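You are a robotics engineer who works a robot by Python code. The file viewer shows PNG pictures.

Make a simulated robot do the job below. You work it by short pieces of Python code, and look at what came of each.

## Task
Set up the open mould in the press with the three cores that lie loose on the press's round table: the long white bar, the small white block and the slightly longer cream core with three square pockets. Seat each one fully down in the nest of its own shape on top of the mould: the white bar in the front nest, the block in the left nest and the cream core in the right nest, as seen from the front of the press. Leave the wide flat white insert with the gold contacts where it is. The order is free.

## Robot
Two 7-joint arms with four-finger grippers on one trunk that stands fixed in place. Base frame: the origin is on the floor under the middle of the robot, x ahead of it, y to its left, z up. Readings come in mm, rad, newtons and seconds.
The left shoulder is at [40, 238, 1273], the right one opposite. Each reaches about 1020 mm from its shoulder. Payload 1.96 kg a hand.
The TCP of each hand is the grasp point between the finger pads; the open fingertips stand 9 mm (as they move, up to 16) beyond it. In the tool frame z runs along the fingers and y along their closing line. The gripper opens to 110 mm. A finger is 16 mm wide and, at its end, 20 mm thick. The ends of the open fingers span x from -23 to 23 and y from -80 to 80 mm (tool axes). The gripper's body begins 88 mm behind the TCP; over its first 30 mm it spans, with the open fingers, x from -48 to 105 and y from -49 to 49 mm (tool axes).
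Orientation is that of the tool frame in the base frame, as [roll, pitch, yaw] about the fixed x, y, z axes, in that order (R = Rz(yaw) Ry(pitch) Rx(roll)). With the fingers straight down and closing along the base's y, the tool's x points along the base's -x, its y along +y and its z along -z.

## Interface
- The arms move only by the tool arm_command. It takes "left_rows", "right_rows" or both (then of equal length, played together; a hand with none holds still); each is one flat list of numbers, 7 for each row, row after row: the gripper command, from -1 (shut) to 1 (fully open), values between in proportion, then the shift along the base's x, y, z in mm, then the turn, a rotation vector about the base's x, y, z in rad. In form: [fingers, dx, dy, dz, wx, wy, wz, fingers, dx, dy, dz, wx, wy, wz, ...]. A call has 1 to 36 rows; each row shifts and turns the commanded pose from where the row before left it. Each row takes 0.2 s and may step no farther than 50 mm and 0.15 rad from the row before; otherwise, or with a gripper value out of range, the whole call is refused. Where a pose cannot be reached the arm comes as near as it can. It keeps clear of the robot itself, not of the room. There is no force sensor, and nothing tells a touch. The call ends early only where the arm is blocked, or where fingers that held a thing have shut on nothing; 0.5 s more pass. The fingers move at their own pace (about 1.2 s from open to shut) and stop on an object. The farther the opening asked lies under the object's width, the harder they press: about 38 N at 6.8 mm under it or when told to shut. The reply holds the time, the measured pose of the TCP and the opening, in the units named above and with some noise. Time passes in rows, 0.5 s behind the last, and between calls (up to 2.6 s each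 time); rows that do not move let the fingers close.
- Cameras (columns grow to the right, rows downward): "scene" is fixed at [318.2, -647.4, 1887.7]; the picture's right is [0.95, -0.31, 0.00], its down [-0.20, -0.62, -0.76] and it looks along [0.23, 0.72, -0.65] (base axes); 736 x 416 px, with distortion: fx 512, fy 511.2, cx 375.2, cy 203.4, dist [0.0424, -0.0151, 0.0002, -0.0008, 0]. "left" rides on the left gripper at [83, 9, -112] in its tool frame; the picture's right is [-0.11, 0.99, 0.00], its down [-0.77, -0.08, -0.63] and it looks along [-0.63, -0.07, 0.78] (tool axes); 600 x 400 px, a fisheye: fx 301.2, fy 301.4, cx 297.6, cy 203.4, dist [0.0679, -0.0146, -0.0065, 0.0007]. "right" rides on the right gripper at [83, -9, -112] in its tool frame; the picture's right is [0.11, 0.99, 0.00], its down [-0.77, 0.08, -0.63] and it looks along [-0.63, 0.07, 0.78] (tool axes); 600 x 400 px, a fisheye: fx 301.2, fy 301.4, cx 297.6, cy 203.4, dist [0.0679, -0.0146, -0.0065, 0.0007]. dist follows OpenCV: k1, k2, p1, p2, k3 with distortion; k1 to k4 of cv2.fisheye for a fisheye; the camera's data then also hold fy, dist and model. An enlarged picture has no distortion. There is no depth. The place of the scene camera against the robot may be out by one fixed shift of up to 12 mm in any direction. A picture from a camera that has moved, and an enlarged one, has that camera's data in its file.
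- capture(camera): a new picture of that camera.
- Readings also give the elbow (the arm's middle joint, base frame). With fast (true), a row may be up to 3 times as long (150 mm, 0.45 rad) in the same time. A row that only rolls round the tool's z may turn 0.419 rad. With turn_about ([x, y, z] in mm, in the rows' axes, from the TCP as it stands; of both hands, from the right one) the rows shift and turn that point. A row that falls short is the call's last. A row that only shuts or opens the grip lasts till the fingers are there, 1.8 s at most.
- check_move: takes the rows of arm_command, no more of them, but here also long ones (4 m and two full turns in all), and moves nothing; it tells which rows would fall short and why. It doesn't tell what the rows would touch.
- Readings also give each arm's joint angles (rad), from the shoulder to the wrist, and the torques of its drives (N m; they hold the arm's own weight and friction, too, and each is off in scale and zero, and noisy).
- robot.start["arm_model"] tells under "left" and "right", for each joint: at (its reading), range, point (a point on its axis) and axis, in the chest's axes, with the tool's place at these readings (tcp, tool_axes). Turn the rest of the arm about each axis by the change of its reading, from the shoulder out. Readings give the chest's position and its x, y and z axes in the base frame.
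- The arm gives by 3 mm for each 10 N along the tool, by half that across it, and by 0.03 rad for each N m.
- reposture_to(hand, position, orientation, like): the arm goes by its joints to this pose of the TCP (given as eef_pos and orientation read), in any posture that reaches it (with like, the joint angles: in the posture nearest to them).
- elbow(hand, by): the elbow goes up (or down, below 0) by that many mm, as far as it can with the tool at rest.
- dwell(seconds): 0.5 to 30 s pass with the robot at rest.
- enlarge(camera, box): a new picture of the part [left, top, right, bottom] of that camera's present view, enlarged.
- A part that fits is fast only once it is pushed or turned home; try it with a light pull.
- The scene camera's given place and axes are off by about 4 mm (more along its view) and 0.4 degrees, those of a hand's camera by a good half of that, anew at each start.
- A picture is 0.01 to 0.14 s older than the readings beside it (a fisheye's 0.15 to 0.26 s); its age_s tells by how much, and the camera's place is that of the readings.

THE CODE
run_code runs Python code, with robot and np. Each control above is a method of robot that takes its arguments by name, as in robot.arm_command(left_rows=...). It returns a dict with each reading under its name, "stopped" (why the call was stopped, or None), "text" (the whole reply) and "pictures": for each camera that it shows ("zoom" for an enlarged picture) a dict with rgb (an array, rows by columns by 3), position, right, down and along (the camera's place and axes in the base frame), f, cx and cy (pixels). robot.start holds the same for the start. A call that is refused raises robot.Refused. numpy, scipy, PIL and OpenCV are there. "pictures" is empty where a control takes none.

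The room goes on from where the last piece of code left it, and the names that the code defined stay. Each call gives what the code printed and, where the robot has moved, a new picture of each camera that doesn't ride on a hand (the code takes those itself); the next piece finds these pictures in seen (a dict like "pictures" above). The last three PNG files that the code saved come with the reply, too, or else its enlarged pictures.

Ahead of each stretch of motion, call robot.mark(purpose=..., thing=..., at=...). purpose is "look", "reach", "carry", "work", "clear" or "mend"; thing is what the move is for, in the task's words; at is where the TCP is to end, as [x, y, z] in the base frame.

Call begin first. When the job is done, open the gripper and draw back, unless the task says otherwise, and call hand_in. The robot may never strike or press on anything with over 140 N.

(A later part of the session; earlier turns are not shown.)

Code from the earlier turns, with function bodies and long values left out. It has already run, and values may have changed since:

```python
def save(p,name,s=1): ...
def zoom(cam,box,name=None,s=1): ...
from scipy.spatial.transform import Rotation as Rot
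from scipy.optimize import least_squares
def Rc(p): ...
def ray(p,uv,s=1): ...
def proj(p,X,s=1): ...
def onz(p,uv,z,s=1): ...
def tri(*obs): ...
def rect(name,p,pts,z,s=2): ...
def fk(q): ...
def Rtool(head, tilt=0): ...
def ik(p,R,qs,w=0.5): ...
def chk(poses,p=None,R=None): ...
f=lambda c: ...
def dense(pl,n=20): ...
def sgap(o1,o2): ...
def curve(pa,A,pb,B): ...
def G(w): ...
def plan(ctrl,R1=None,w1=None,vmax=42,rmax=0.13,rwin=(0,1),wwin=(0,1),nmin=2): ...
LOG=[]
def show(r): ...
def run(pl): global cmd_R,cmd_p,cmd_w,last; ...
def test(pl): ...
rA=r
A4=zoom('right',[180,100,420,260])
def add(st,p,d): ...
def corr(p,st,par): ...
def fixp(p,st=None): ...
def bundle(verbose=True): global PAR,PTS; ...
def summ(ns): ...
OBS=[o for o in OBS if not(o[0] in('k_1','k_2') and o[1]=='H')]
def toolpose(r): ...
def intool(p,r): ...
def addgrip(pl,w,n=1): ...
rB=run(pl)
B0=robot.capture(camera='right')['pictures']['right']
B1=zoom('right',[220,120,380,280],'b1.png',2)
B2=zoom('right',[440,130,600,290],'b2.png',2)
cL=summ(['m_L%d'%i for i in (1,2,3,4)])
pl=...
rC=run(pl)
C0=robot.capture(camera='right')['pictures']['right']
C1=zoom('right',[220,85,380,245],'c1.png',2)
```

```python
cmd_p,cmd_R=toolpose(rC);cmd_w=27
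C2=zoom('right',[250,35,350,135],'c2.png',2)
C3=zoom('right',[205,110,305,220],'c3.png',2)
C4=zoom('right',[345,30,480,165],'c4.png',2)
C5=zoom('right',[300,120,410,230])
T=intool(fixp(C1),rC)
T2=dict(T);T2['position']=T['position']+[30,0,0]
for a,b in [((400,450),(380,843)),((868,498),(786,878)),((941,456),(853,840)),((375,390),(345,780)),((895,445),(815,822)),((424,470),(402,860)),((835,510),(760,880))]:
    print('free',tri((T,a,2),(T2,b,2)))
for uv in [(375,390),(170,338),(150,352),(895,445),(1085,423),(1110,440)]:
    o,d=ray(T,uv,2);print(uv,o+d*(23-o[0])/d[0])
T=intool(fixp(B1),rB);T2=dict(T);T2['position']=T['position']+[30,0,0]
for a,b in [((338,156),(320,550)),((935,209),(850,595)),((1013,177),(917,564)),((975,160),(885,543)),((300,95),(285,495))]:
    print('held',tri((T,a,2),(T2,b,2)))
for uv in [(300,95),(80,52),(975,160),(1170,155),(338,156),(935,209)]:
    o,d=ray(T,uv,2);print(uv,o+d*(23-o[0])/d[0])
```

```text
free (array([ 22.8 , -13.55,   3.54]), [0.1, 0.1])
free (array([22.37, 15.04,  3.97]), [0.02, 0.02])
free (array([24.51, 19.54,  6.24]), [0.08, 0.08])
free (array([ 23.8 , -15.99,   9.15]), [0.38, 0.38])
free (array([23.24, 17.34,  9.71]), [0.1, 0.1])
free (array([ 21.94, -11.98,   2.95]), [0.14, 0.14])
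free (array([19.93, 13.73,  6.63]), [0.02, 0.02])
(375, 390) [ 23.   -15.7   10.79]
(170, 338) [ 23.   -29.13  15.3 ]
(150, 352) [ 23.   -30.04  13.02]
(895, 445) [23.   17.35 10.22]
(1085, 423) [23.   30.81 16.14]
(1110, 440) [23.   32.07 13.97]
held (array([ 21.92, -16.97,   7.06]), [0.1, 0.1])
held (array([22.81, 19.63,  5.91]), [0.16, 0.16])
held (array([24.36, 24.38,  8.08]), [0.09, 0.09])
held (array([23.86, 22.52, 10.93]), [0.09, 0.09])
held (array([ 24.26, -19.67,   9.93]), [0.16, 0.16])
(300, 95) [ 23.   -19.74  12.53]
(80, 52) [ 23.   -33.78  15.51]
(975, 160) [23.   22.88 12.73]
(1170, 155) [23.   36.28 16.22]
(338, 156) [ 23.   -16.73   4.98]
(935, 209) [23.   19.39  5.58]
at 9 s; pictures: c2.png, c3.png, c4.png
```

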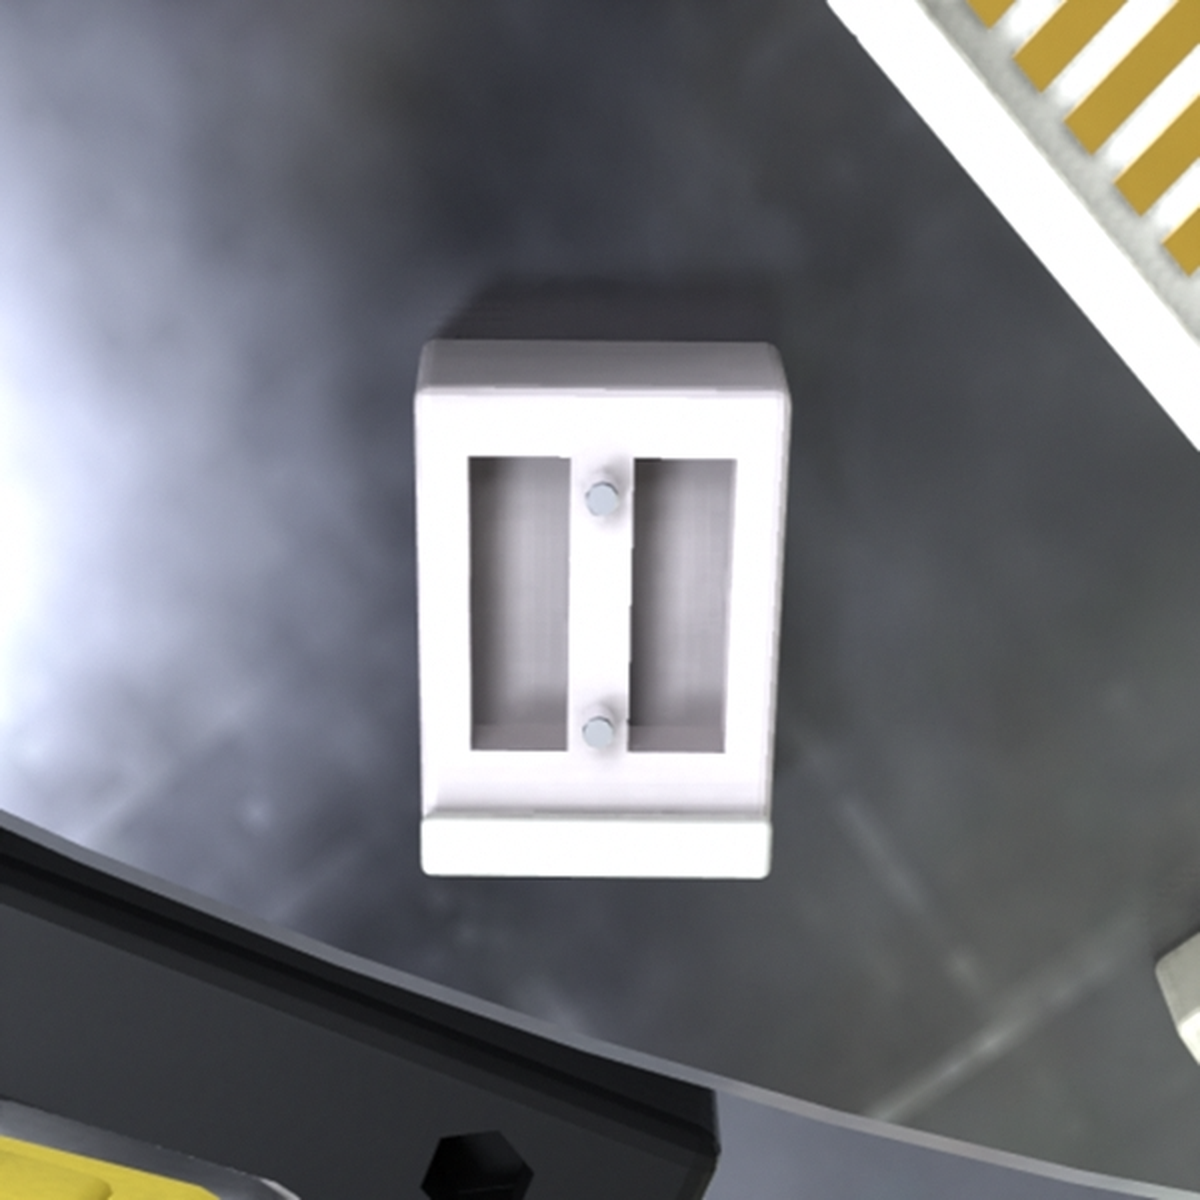

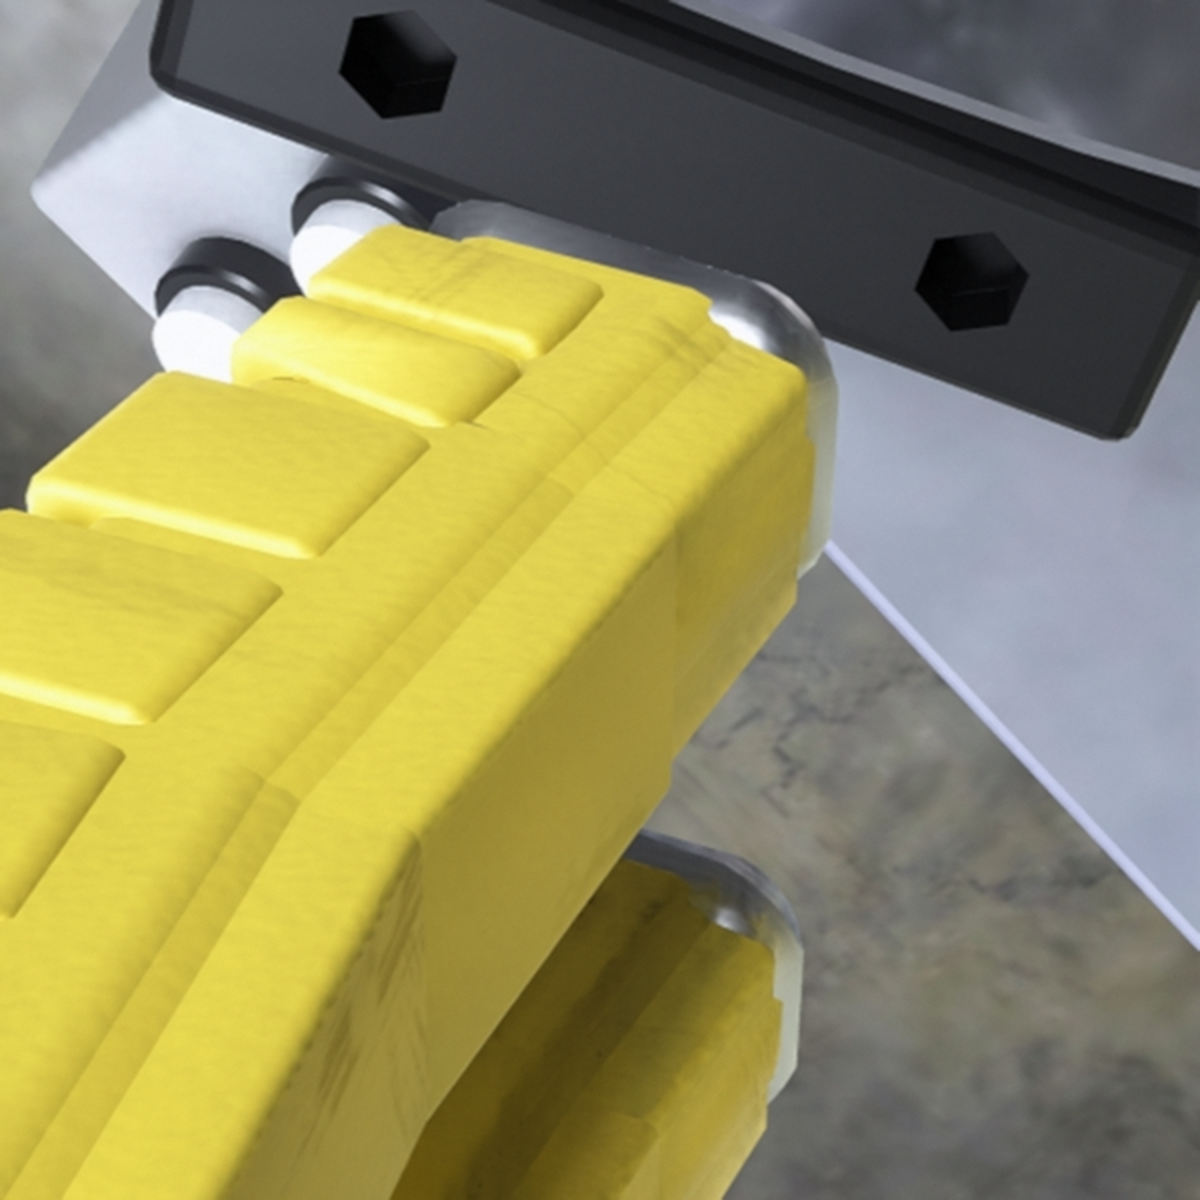

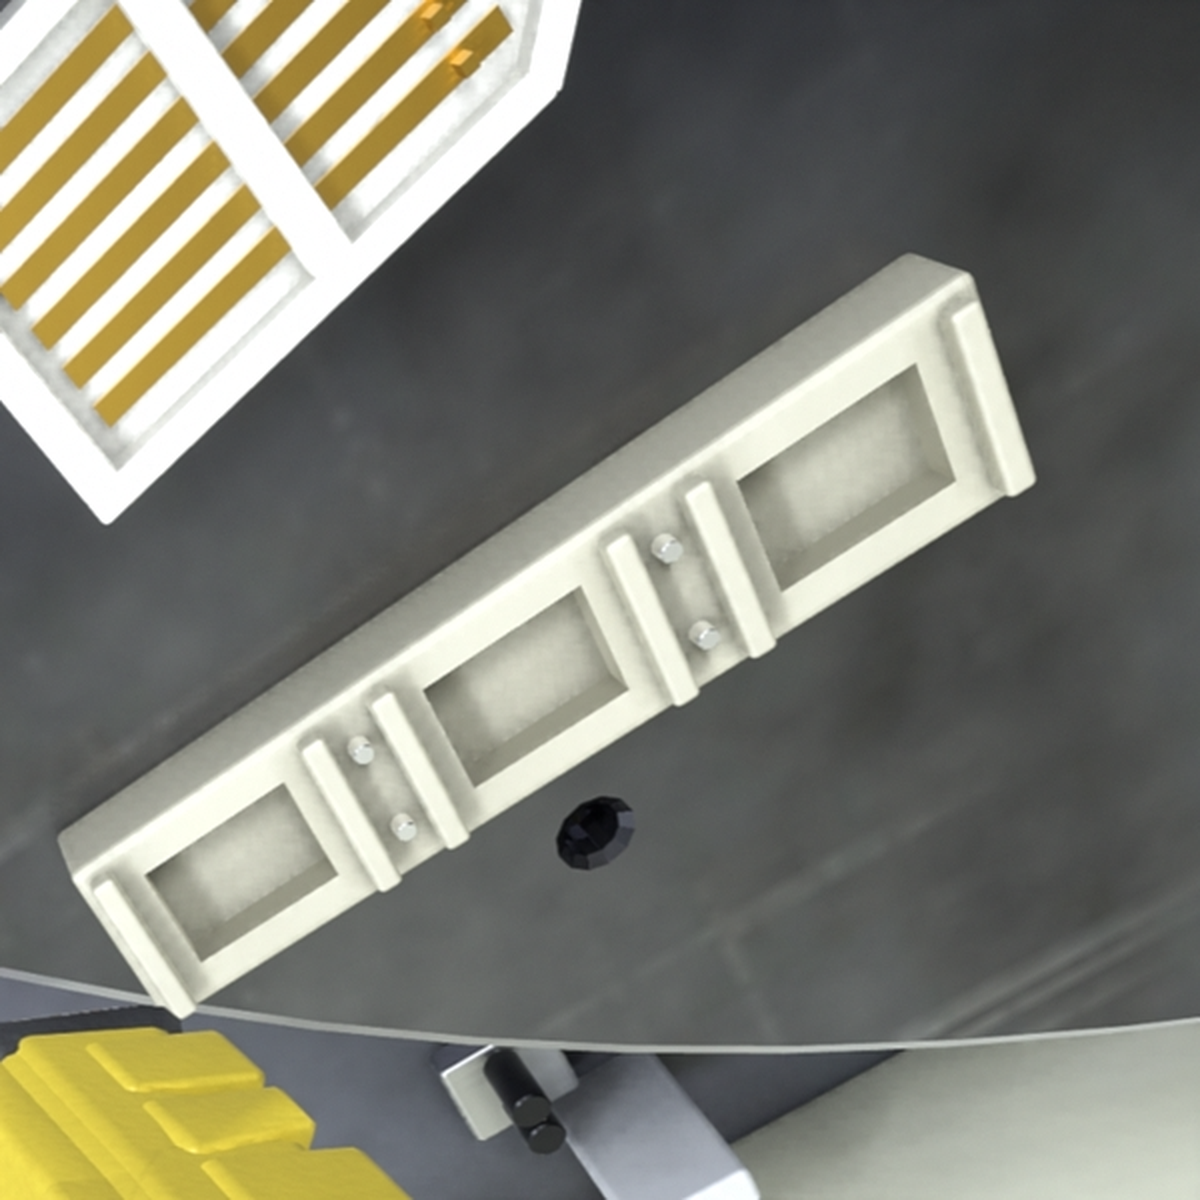

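```python
add('C',C4,dict(c_2=(146,874),c_3=(285,782),c_4=(338,876),c_1=(202,961),c_9=(581,585),c_10=(630,690),c_6=(736,481),c_7=(917,363),c_8=(955,483),c_5=(782,591),t_1=(595,833),g_2=(513,30)))
bundle()
zk=PTS['k_1'][2]
K=rect('blk now',fixp(C2,'C'),[(469,456),(470,750),(725,752),(737,459)],zk)
K2=rect('blk outline',fixp(C2,'C'),[(414,390),(792,395)],zk-.5)
d=(K[1]+K[2]-K[0]-K[3]);d/=np.linalg.norm(d);ck=K.mean(0)+3.1*d;hk=np.degrees(np.arctan2(d[1],d[0]));print(ck,hk)
print('bottom',[onz(fixp(C2,'C'),(600,340),z,2) for z in (1024,1025,1026)],K2.mean(0))
```

```text
rms 1.5089015896447353 [('g_2', 'C', array([-0.6,  7.3])), ('c_7', 'C', array([-6.2, -0.6])), ('c_8', 'C', array([-2.2, -5.6])), ('g_2', 'A', array([ 2.8, -4.6]))]
S [-12.26   7.6    2.18 -10.77 -16.23  -9.67]
M [ 3.07 -2.8  -4.   -5.26  1.74 -5.32]
A [ 0.07  0.12  1.04  2.38 -5.39 -5.75]
B [ 0.07 -0.25  0.66 -0.58 -2.96 -1.61]
C [ 0.11  0.12 -2.95  5.    8.54 13.07]
H [-0.21 -0.02  1.24  0.92 -5.25 -3.86]
bp_1 [ 809.18  -38.7  1042.64] sd [1.24 1.2  2.29]
c_1 [ 697.98 -233.1  1042.51] sd [0.92 0.83 2.21]
d_F1 [ 527.21   89.9  1189.51] sd [1.18 1.17 2.34]
g_1 [ 735.26  -74.04 1027.88] sd [1.06 1.01 2.27]
h_1 [ 593.67   47.83 1194.4 ] sd [1.13 1.06 2.28]
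i_1 [ 669.08 -108.29 1032.98] sd [0.92 0.87 2.28]
k_1 [ 619.59 -154.44 1043.54] sd [0.79 0.75 2.19]
kp_1 [ 632.79 -157.7  1047.06] sd [0.81 0.76 2.19]
m_F1 [ 518.68   58.02 1193.84] sd [1.11 1.03 2.3 ]
p_1 [ 552.96    7.66 1253.42] sd [1.12 0.99 2.28]
t_1 [ 771.5  -236.15 1024.52] sd [1.08 0.96 2.26]
blk now centre [ 626.07 -149.88 1043.54]
    [ 617.14 -132.18 1043.54] len 29.2 ang -106.3
    [ 608.93 -160.24 1043.54] len 27.2 ang -15.7
    [ 635.11 -167.57 1043.54] len 29.1 ang 74.1
    [ 643.09 -139.54 1043.54] len 27.0 ang 164.2
blk outline centre [ 631.65 -130.15 1043.04]
    [ 613.55 -124.98 1043.04] len 37.6 ang -15.9
    [ 649.74 -135.32 1043.04] len 37.6 ang 164.1
[ 625.21 -152.86 1043.54] -106.10705552504818
bottom [array([ 631.55, -129.46, 1024.  ]), array([ 631.6 , -129.25, 1025.  ]), array([ 631.66, -129.04, 1026.  ])] [ 631.65 -130.15 1043.04]
at 9 s; pictures: none, as the robot has not moved
```

```python
obsC=[o for o in OBS if o[1]=='C'];OBS=[o for o in OBS if o[1]!='C']
import io,contextlib
with contextlib.redirect_stdout(io.StringIO()): bundle()
print(C0['position'],C1['position'],C4['position'],C0['age_s'],C4['age_s'])
def moved(p,x):
    q=dict(p);R=Rot.from_rotvec(x[3:]/1000).as_matrix();q.update(position=p['position']+x[:3],right=R@p['right'],down=R@p['down'],along=R@p['along']);return q
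s=least_squares(lambda x:(proj(moved(fixp(C4),x),[PTS[o[0]] for o in obsC],2)-[o[3] for o in obsC]).ravel(),np.zeros(6));print(s.x,np.abs(s.fun).max())
K=rect('blk then',moved(fixp(C2),s.x),[(469,456),(470,750),(725,752),(737,459)],PTS['k_1'][2])
rD=robot.dwell(seconds=0.5);show(rD)
D0=robot.capture(camera='right')['pictures']['right'];save(D0,'d0.png',2);print(D0['position'])
```

```text
[ 646.6  -58.7 1380.1] [ 646.6  -58.7 1380.1] [ 646.6  -58.7 1380.1] 0.217 0.217
[ -3.59  -6.47 -14.94   2.05   2.1   38.12] 3.7754425689994378
blk then centre [ 623.   -155.88 1045.69]
    [ 614.15 -139.15 1045.69] len 27.8 ang -105.2
    [ 606.87 -166.03 1045.69] len 25.9 ang -14.7
    [ 631.95 -172.6  1045.69] len 27.8 ang 75.2
    [ 639.04 -145.74 1045.69] len 25.7 ang 165.2
t 9.3 stopped None pos [622.7, -139.6, 1268.1] err [ 0.  -0.1  0. ] rot err mrad [0.76 1.85 0.  ] gap 36.7
  q [1.913, 0.475, -1.529, 1.473, -2.089, 2.244, -0.944] tau [36.66, -1.57, 13.73, 0.29, 0.21, -0.29, 0.09] elbow [422.1, -411.7, 1411.2]
[ 646.7  -58.6 1380.2]
at 9 s; pictures: scene, d0.png
```

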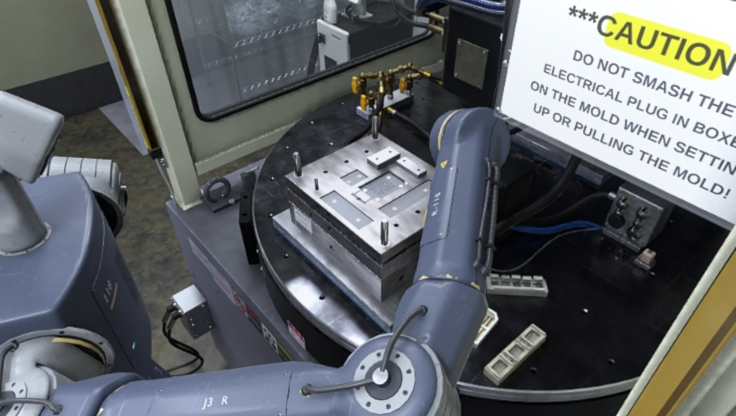

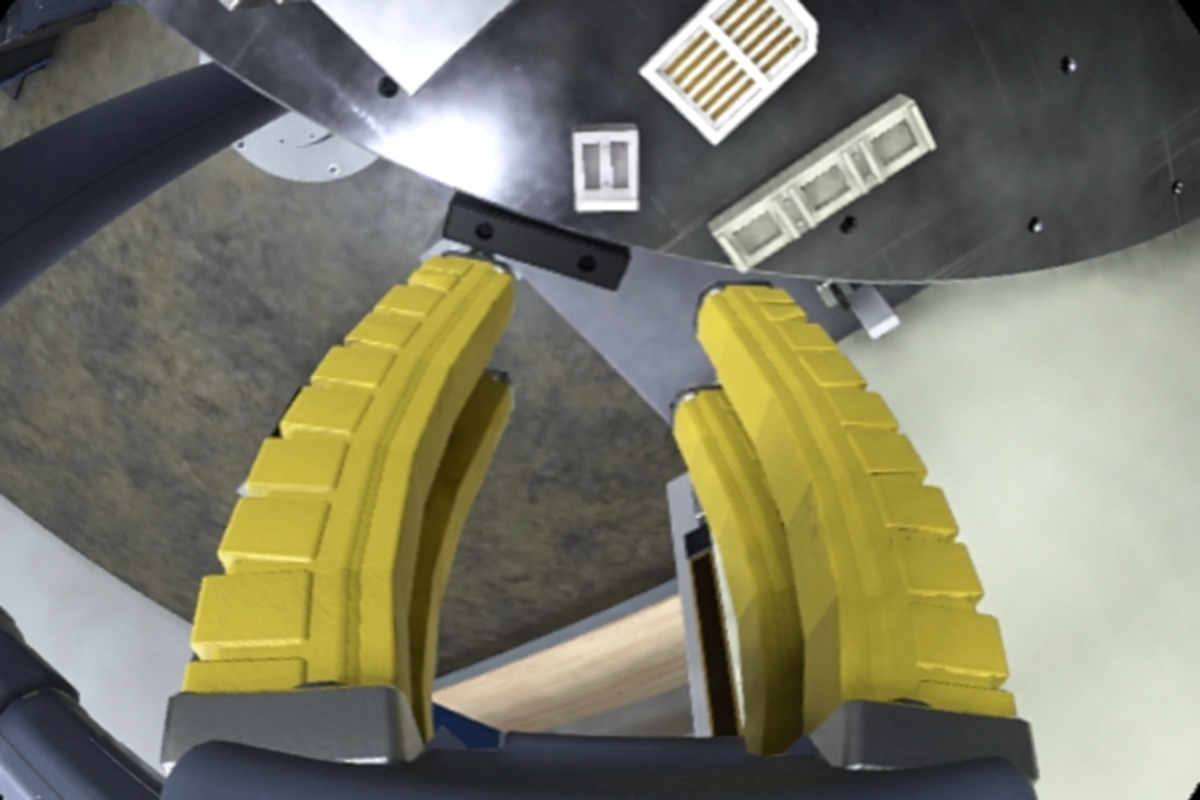

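```python
for i in range(3):
    rD=robot.dwell(seconds=0.5);print(rD['time_s'],rD['right_finger_gap'],rD['right_eef_pos'],rD['right_orientation'])
print(rD['text'])
D0=robot.capture(camera='right')['pictures']['right'];save(D0,'d0.png',2)
D2=zoom('right',[250,35,350,135],'d2.png',2)
D4=zoom('right',[345,30,480,165],'d4.png',2)
```

```text
9.9 28.2 [622.8, -139.6, 1267.9] [3.138, -0.001, 1.179]
10.4 28.2 [622.8, -139.6, 1267.9] [3.138, -0.001, 1.179]
10.9 28.2 [622.8, -139.6, 1267.9] [3.138, -0.001, 1.179]
time_s: 10.9
left_eef_pos: [41.5, 257.3, 278.2]
left_orientation: [3.102, 0.117, 2.816]
left_finger_gap: 109.8
left_joint angles: [-0.3, 0.08, -0.201, 0.62, 0.0, -0.22, 0.0]
left_joint torques: [-3.17, 1.54, 0.33, 2.93, 0.04, 0.1, 0.02]
left_elbow: [-60.9, 266.0, 842.2]
right_eef_pos: [622.8, -139.6, 1267.9]
right_orientation: [3.138, -0.001, 1.179]
right_finger_gap: 28.2
right_joint angles: [1.913, 0.475, -1.529, 1.475, -2.091, 2.244, -0.944]
right_joint torques: [37.62, -2.51, 14.37, 0.15, 0.29, -0.32, 0.13]
right_elbow: [422.1, -411.7, 1411.2]
chest position: [0.3, 0.1, 1273.6]
chest axes: [[1.0, 0.0, 0.0], [0.0, 1.0, 0.0], [0.0, 0.0, 1.0]]
at 11 s; pictures: scene, d0.png, d2.png, d4.png
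```

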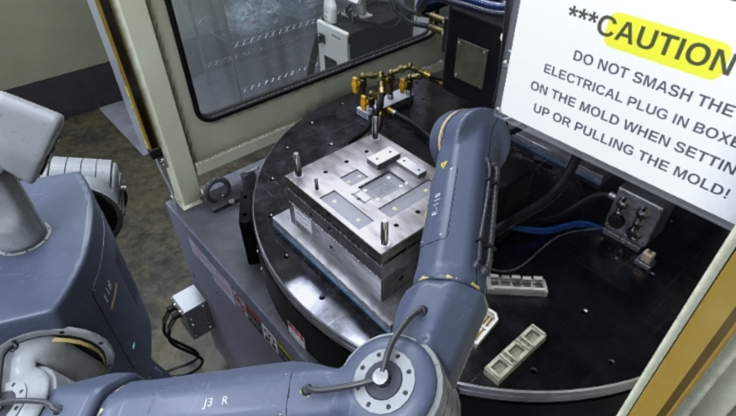

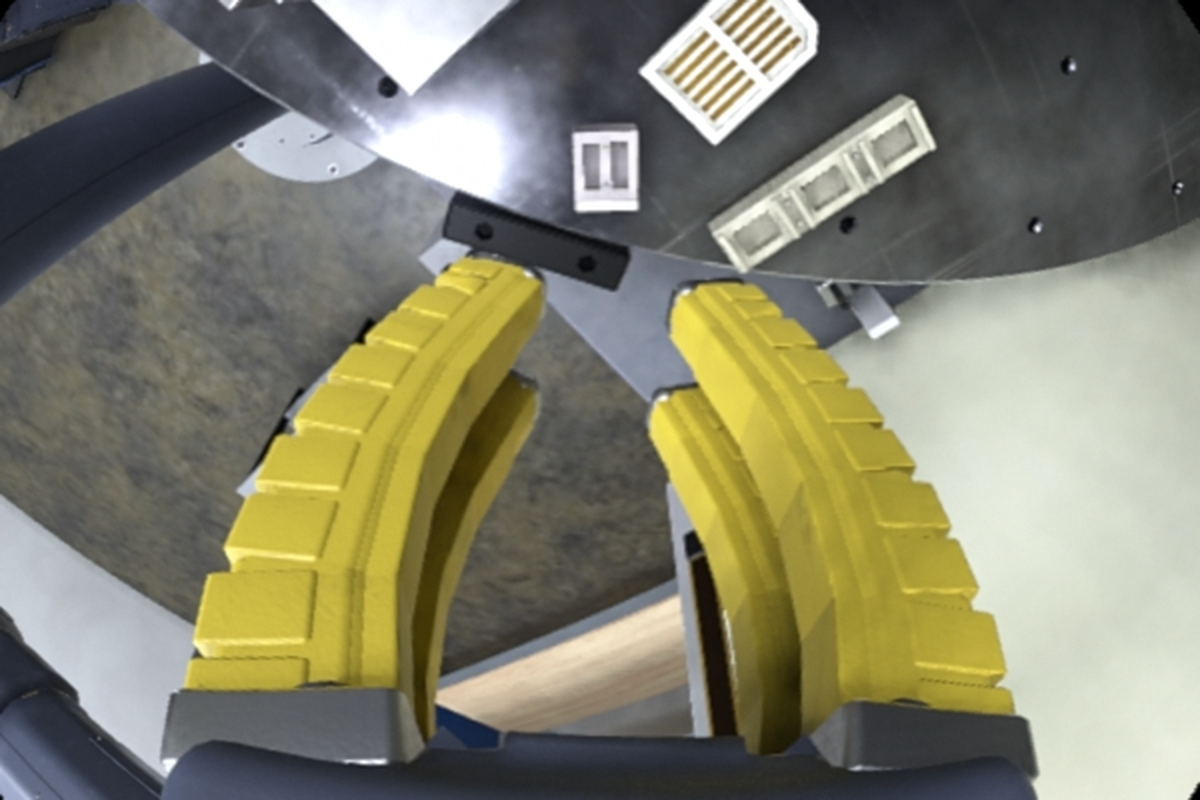

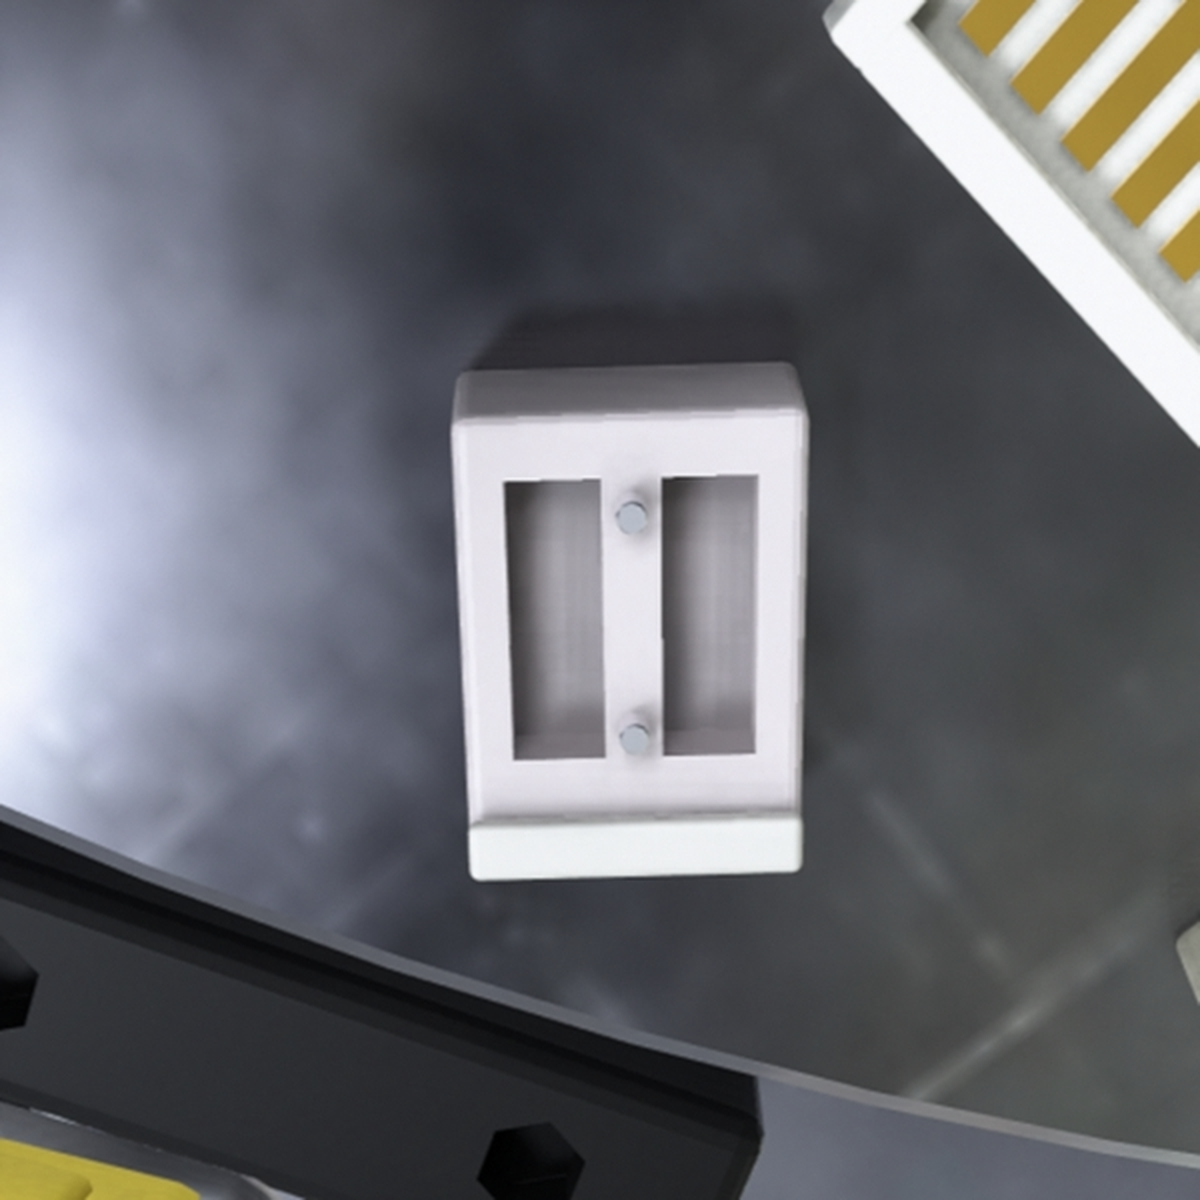

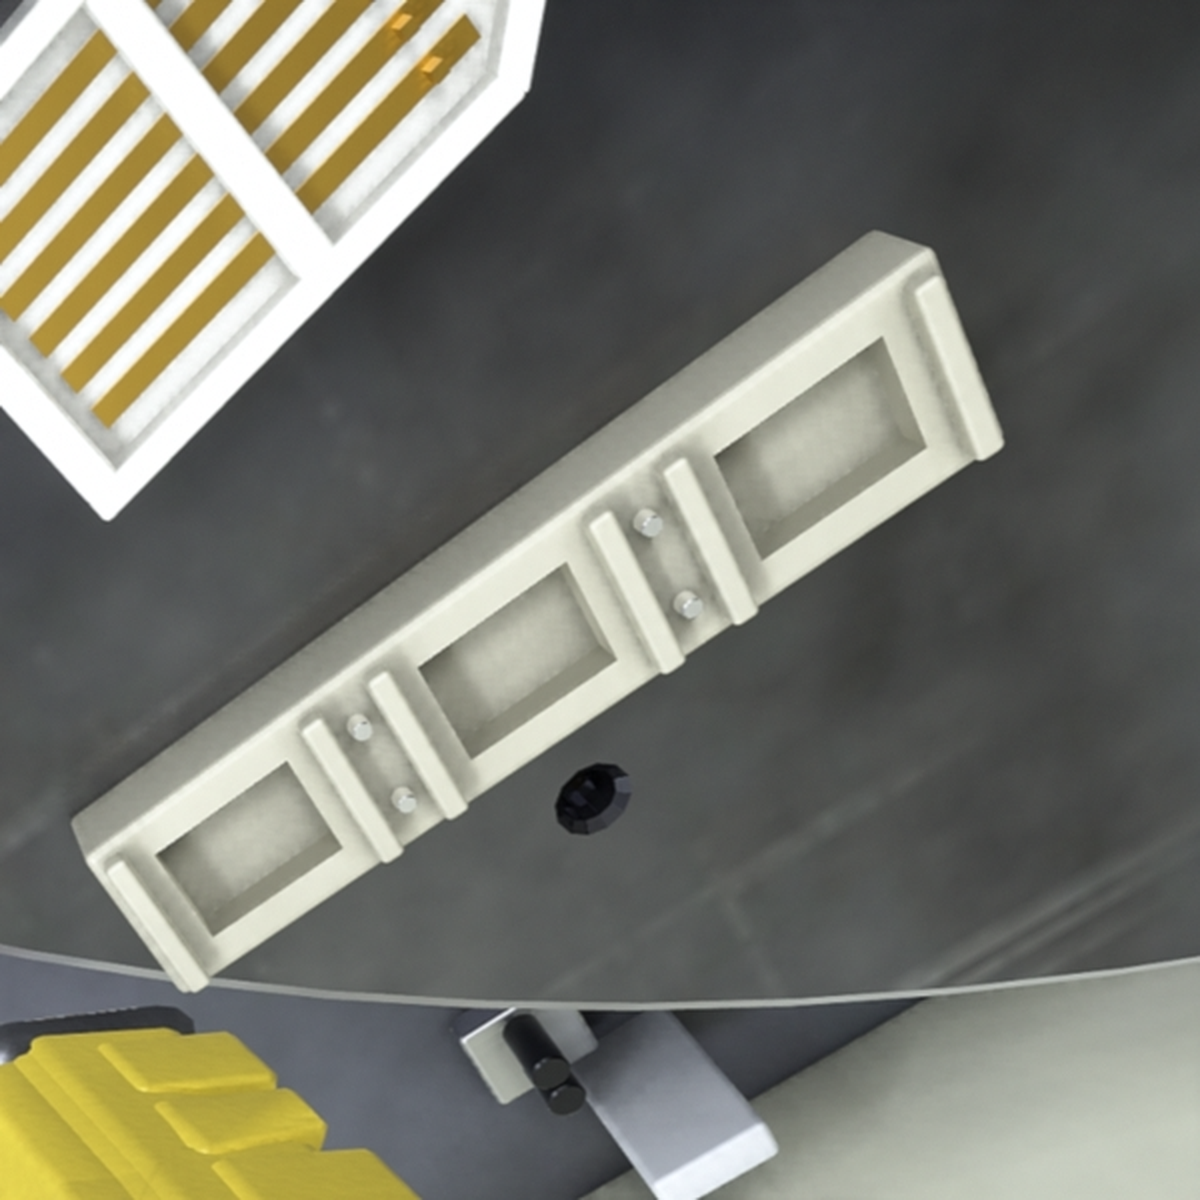

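```python
add('D',D4,dict(c_2=(155,854),c_3=(289,761),c_4=(343,848),c_1=(214,936),c_9=(567,562),c_10=(617,659),c_6=(714,455),c_7=(884,336),c_8=(927,448),c_5=(762,560),t_1=(593,798),g_2=(481,36)))
bundle()
zk=PTS['k_1'][2]
K=rect('blk now',fixp(D2,'D'),[(503,481),(512,760),(756,753),(759,475)],zk)
d=(K[1]+K[2]-K[0]-K[3]);d/=np.linalg.norm(d);ck=K.mean(0)+3.1*d;hk=np.degrees(np.arctan2(d[1],d[0]));print(ck,hk)
ic=onz(fixp(D2,'D'),(824,20),1027,2);n=np.array([-d[1],d[0],0]);print('insert corner',ic,(ic-ck)@d,(ic-ck)@n)
cmd_p,cmd_R=toolpose(rC);cmd_w=28
```

```text
rms 0.5654116728477682 [('c_5', 'S', array([-1.5,  1.6])), ('c_8', 'H', array([-2. , -0.4])), ('c_9', 'H', array([1.9, 0.2])), ('k_2', 'S', array([-1.6,  0.4]))]
S [ 6.7   3.85 -7.38 -4.42  1.4  -2.94]
M [-0.82  1.37  0.81 -0.12 -1.68  0.05]
A [ 0.29 -0.05 -0.39  0.7  -0.65 -0.3 ]
B [ 0.15  0.09  0.27 -0.06 -1.1   0.48]
D [-0.45  0.01 -0.03 -0.11  2.41 -0.47]
H [-0.03 -0.07  0.18 -0.01  0.28 -0.11]
bp_1 [ 799.94  -45.31 1044.44] sd [1.21 1.18 2.28]
c_1 [ 693.34 -235.88 1043.22] sd [0.91 0.82 2.2 ]
d_F1 [ 526.3    82.35 1190.09] sd [1.16 1.14 2.32]
g_1 [ 727.32  -80.54 1031.48] sd [1.04 0.99 2.26]
h_1 [ 592.07   40.94 1193.83] sd [1.1  1.03 2.27]
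i_1 [ 663.56 -113.74 1035.82] sd [0.9  0.86 2.27]
k_1 [ 615.66 -158.83 1045.28] sd [0.78 0.75 2.18]
kp_1 [ 628.56 -162.01 1048.73] sd [0.8  0.76 2.18]
m_F1 [ 518.3    51.29 1193.84] sd [1.09 1.01 2.28]
p_1 [ 553.67    1.99 1251.23] sd [1.09 0.97 2.27]
t_1 [ 765.07 -238.53 1024.54] sd [1.06 0.95 2.25]
blk now centre [ 623.86 -156.76 1045.28]
    [ 615.02 -139.94 1045.28] len 27.9 ang -105.3
    [ 607.67 -166.85 1045.28] len 26.0 ang -14.9
    [ 632.81 -173.53 1045.28] len 27.7 ang 75.1
    [ 639.96 -146.74 1045.28] len 25.9 ang 164.8
[ 623.06 -159.76 1045.28] -105.11576937010436
insert corner [ 656.09 -112.82 1027.  ] -53.930902417471614 19.655240991128924
at 11 s; pictures: none, as the robot has not moved
```

```python
def run(pl):
    global cmd_p,cmd_R,cmd_w,last
    assert len(pl['rows'])<=36
    r=robot.arm_command(right_rows=[float(x) for x in pl['rows'].ravel()])
    cmd_p=pl['P'][-1].copy();cmd_R=pl['R1'];cmd_w=pl['w1'];last=r;LOG.append((cmd_p.copy(),cmd_R,{k:v for k,v in r.items() if k!='pictures'}));show(r)
    if r['stopped']:
        cmd_p,cmd_R=toolpose(r);raise RuntimeError(r['stopped'])
    return r
robot.mark(purpose='mend',thing='small white block',at=[623,-159.5,1043])
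pl=addgrip(plan([[623.5,-159,1180],[623.5,-159,1100],[623.5,-159,1043]],Rtool(-105.1),54,vmax=36,rwin=(0,.7),wwin=(0,.01)),0)
rE=run(pl)
E1=zoom('right',[220,110,380,270],'e1.png',2)
robot.mark(purpose='carry',thing='small white block',at=[556,213,1210])
rF=run(plan([[623.5,-159,1055]],vmax=6))
F1=zoom('right',[220,110,380,270],'f1.png',2)
r=robot.dwell(seconds=1.0);show(r)
F2=zoom('right',[220,110,380,270],'f2.png',2)
```

```text
t 15.0 stopped None pos [623.3, -159.1, 1046.4] err [-0.2 -0.1  3.4] rot err mrad [-0.55  1.8   0.75] gap 30.3
  q [1.557, 0.564, -1.548, 1.641, -2.21, 1.936, -0.859] tau [35.88, -1.29, 13.77, 1.86, 0.3, -0.37, 0.09] elbow [431.9, -445.9, 1268.3]
t 15.8 stopped None pos [622.4, -160.3, 1055.4] err [-1.1 -1.3  0.4] rot err mrad [-0.55  1.8   0.75] gap 30.0
  q [1.574, 0.564, -1.548, 1.642, -2.201, 1.948, -0.864] tau [38.43, -1.31, 15.41, 1.92, 0.4, -0.24, 0.04] elbow [431.4, -449.0, 1276.3]
t 16.8 stopped None pos [622.4, -160.2, 1055.0] err [-1.1 -1.2  0. ] rot err mrad [-0.55  1.8   0.75] gap 30.0
  q [1.573, 0.564, -1.548, 1.641, -2.201, 1.948, -0.864] tau [39.52, -0.57, 16.07, 2.18, 0.41, -0.19, 0.05] elbow [431.4, -449.0, 1276.3]
at 17 s; pictures: scene, e1.png, f1.png, f2.png
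```

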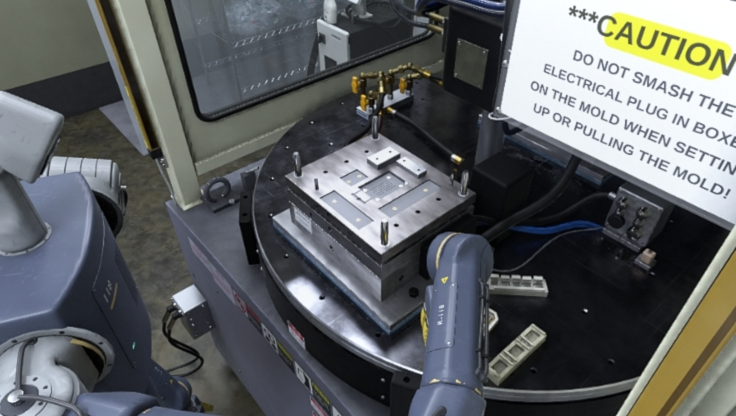

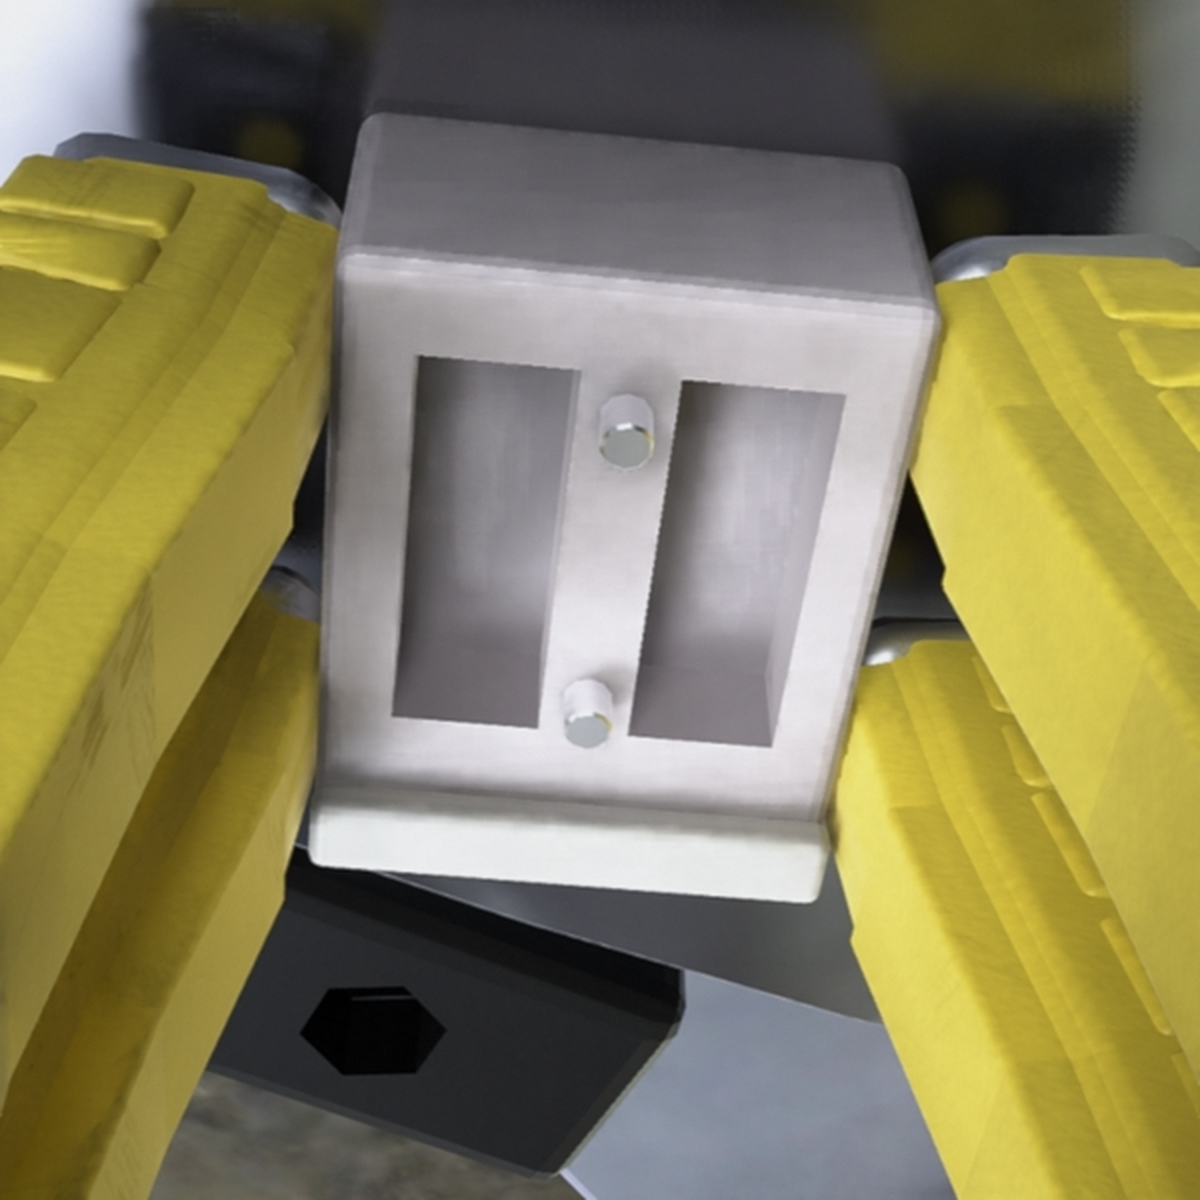

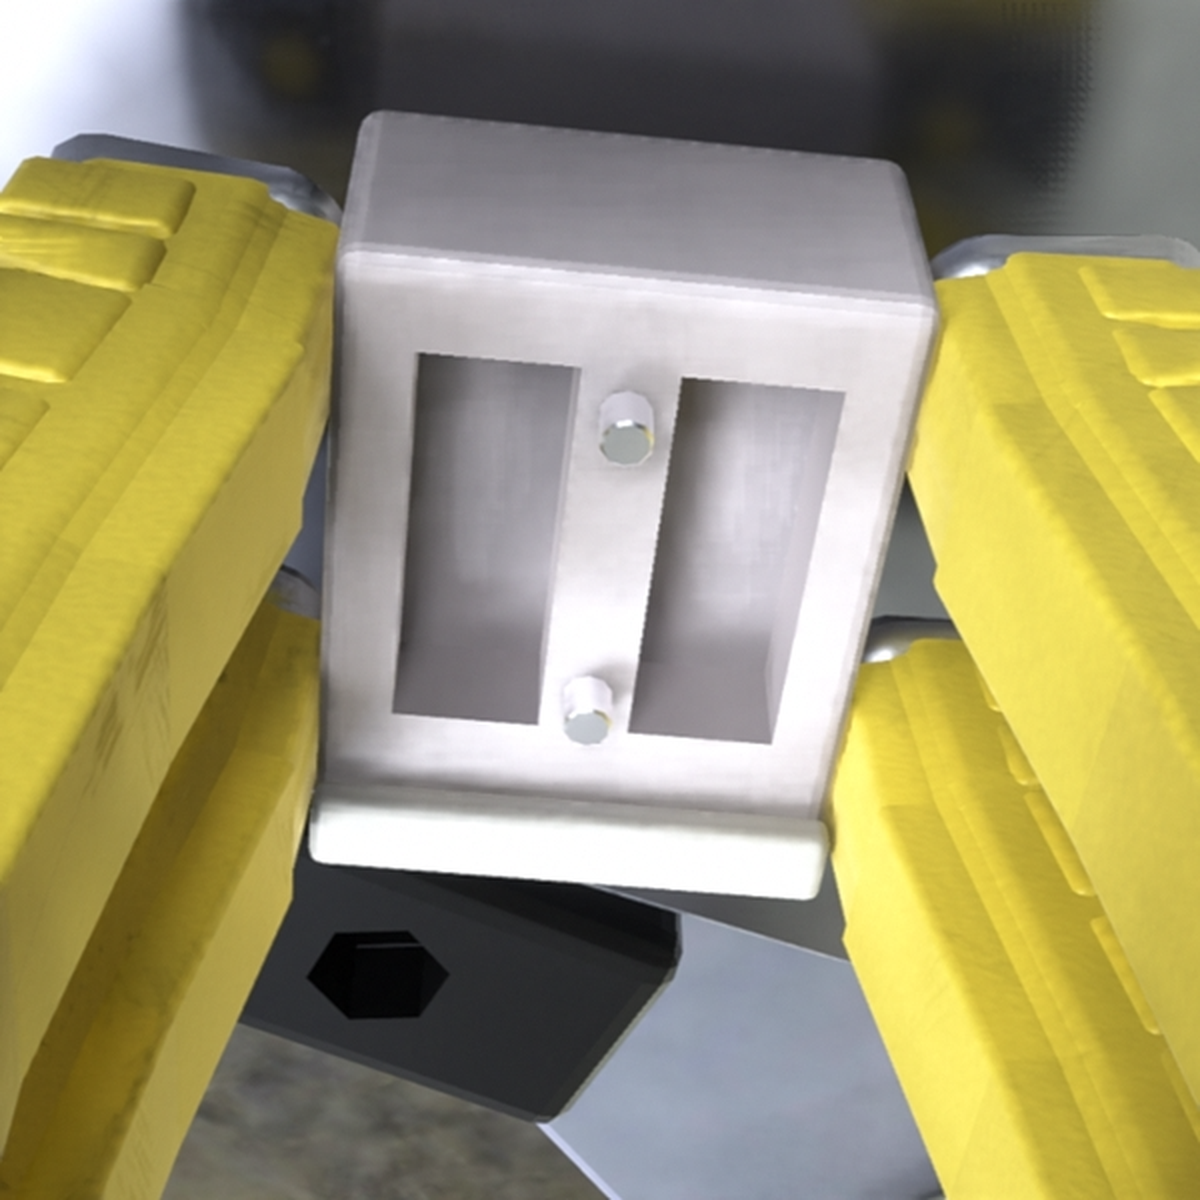

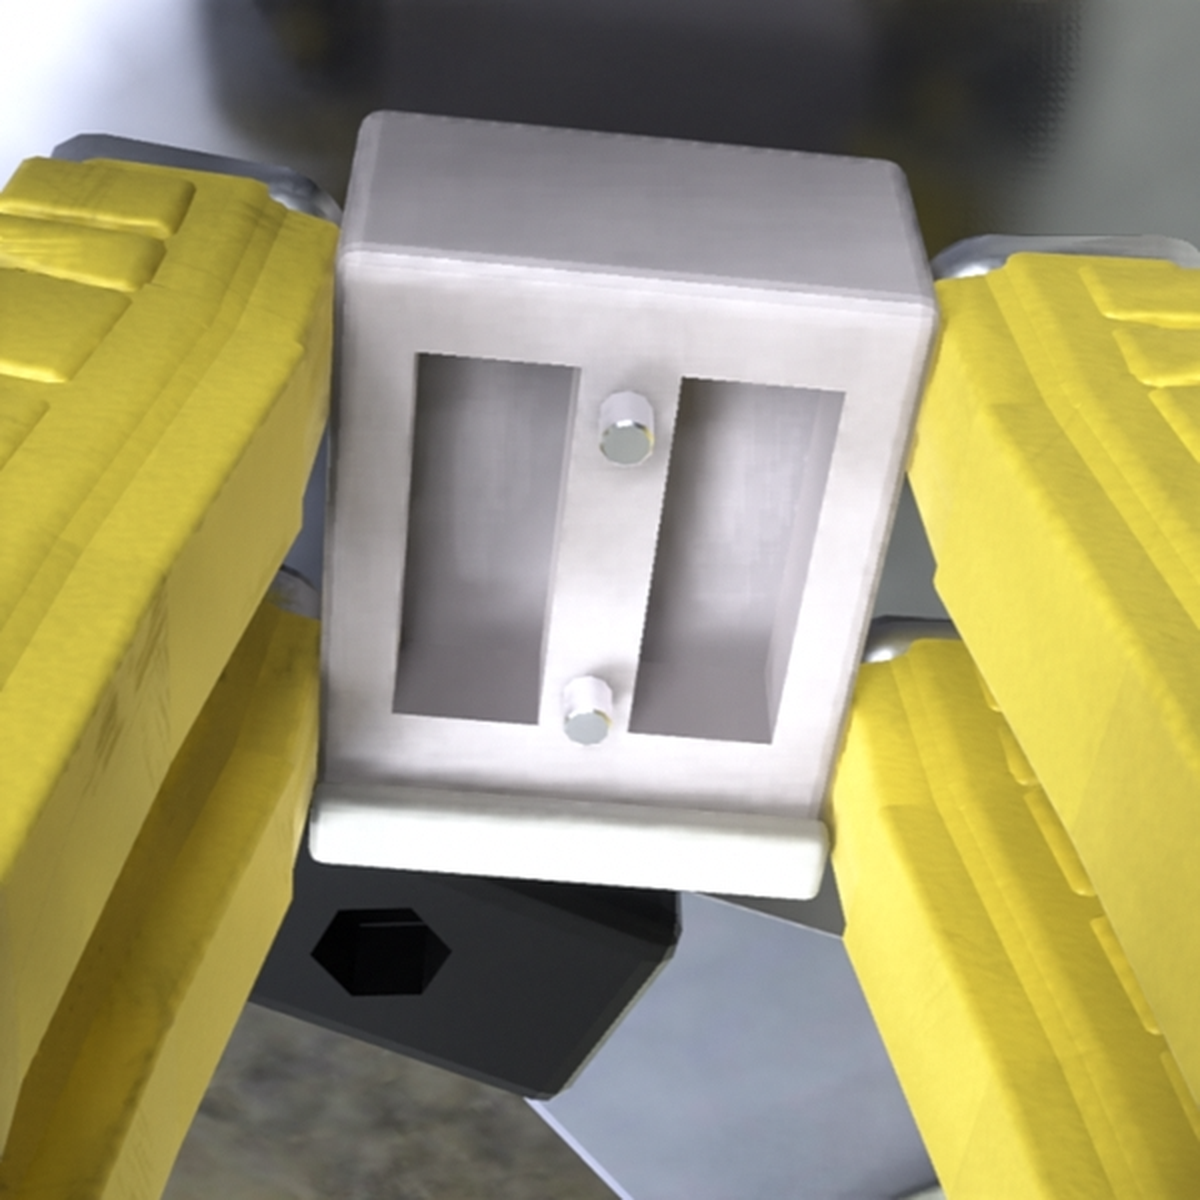

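```python
cL=summ(['m_L%d'%i for i in (1,2,3,4)])
robot.mark(purpose='carry',thing='small white block',at=[float(cL[0]),float(cL[1]),1211])
pl=plan([[624,-159,1180],[628,-110,1285],[580,130,1280],[cL[0],cL[1],1270],[cL[0],cL[1],1230]],Rtool(-156.7),rwin=(.1,.85),vmax=32);test(pl)
run(pl);rG=robot.dwell(seconds=0.5);show(rG)
G0=robot.capture(camera='right')['pictures']['right'];save(G0,'g0.png',2)
G1=zoom('right',[220,85,380,245],'g1.png',2)
GS=zoom('scene',[305,140,415,202],'gs.png',2)
```

```text
m_L1 centre [ 556.23  213.33 1193.84] len [49.66 39.63 49.67 39.49] ang [  23.16  113.33 -156.67  -66.66]
22 rows every row is in reach
t 21.7 stopped None pos [555.8, 212.6, 1230.7] err [-0.43 -0.73  0.7 ] rot err mrad [ 2.26 -1.2   5.34] gap 30.0
  q [1.791, -0.234, -1.356, 1.082, -2.279, 2.278, 0.115] tau [36.9, 2.54, 12.74, 1.93, 0.3, -0.24, 0.08] elbow [449.8, -105.4, 1369.4]
t 22.2 stopped None pos [555.5, 212.5, 1230.6] err [-0.73 -0.83  0.6 ] rot err mrad [ 2.26 -1.2   5.34] gap 30.0
  q [1.791, -0.232, -1.356, 1.084, -2.279, 2.278, 0.117] tau [36.62, 2.97, 13.53, 1.16, 0.28, -0.25, 0.19] elbow [449.8, -105.4, 1369.4]
at 22 s; pictures: scene, g0.png, g1.png, gs.png
```

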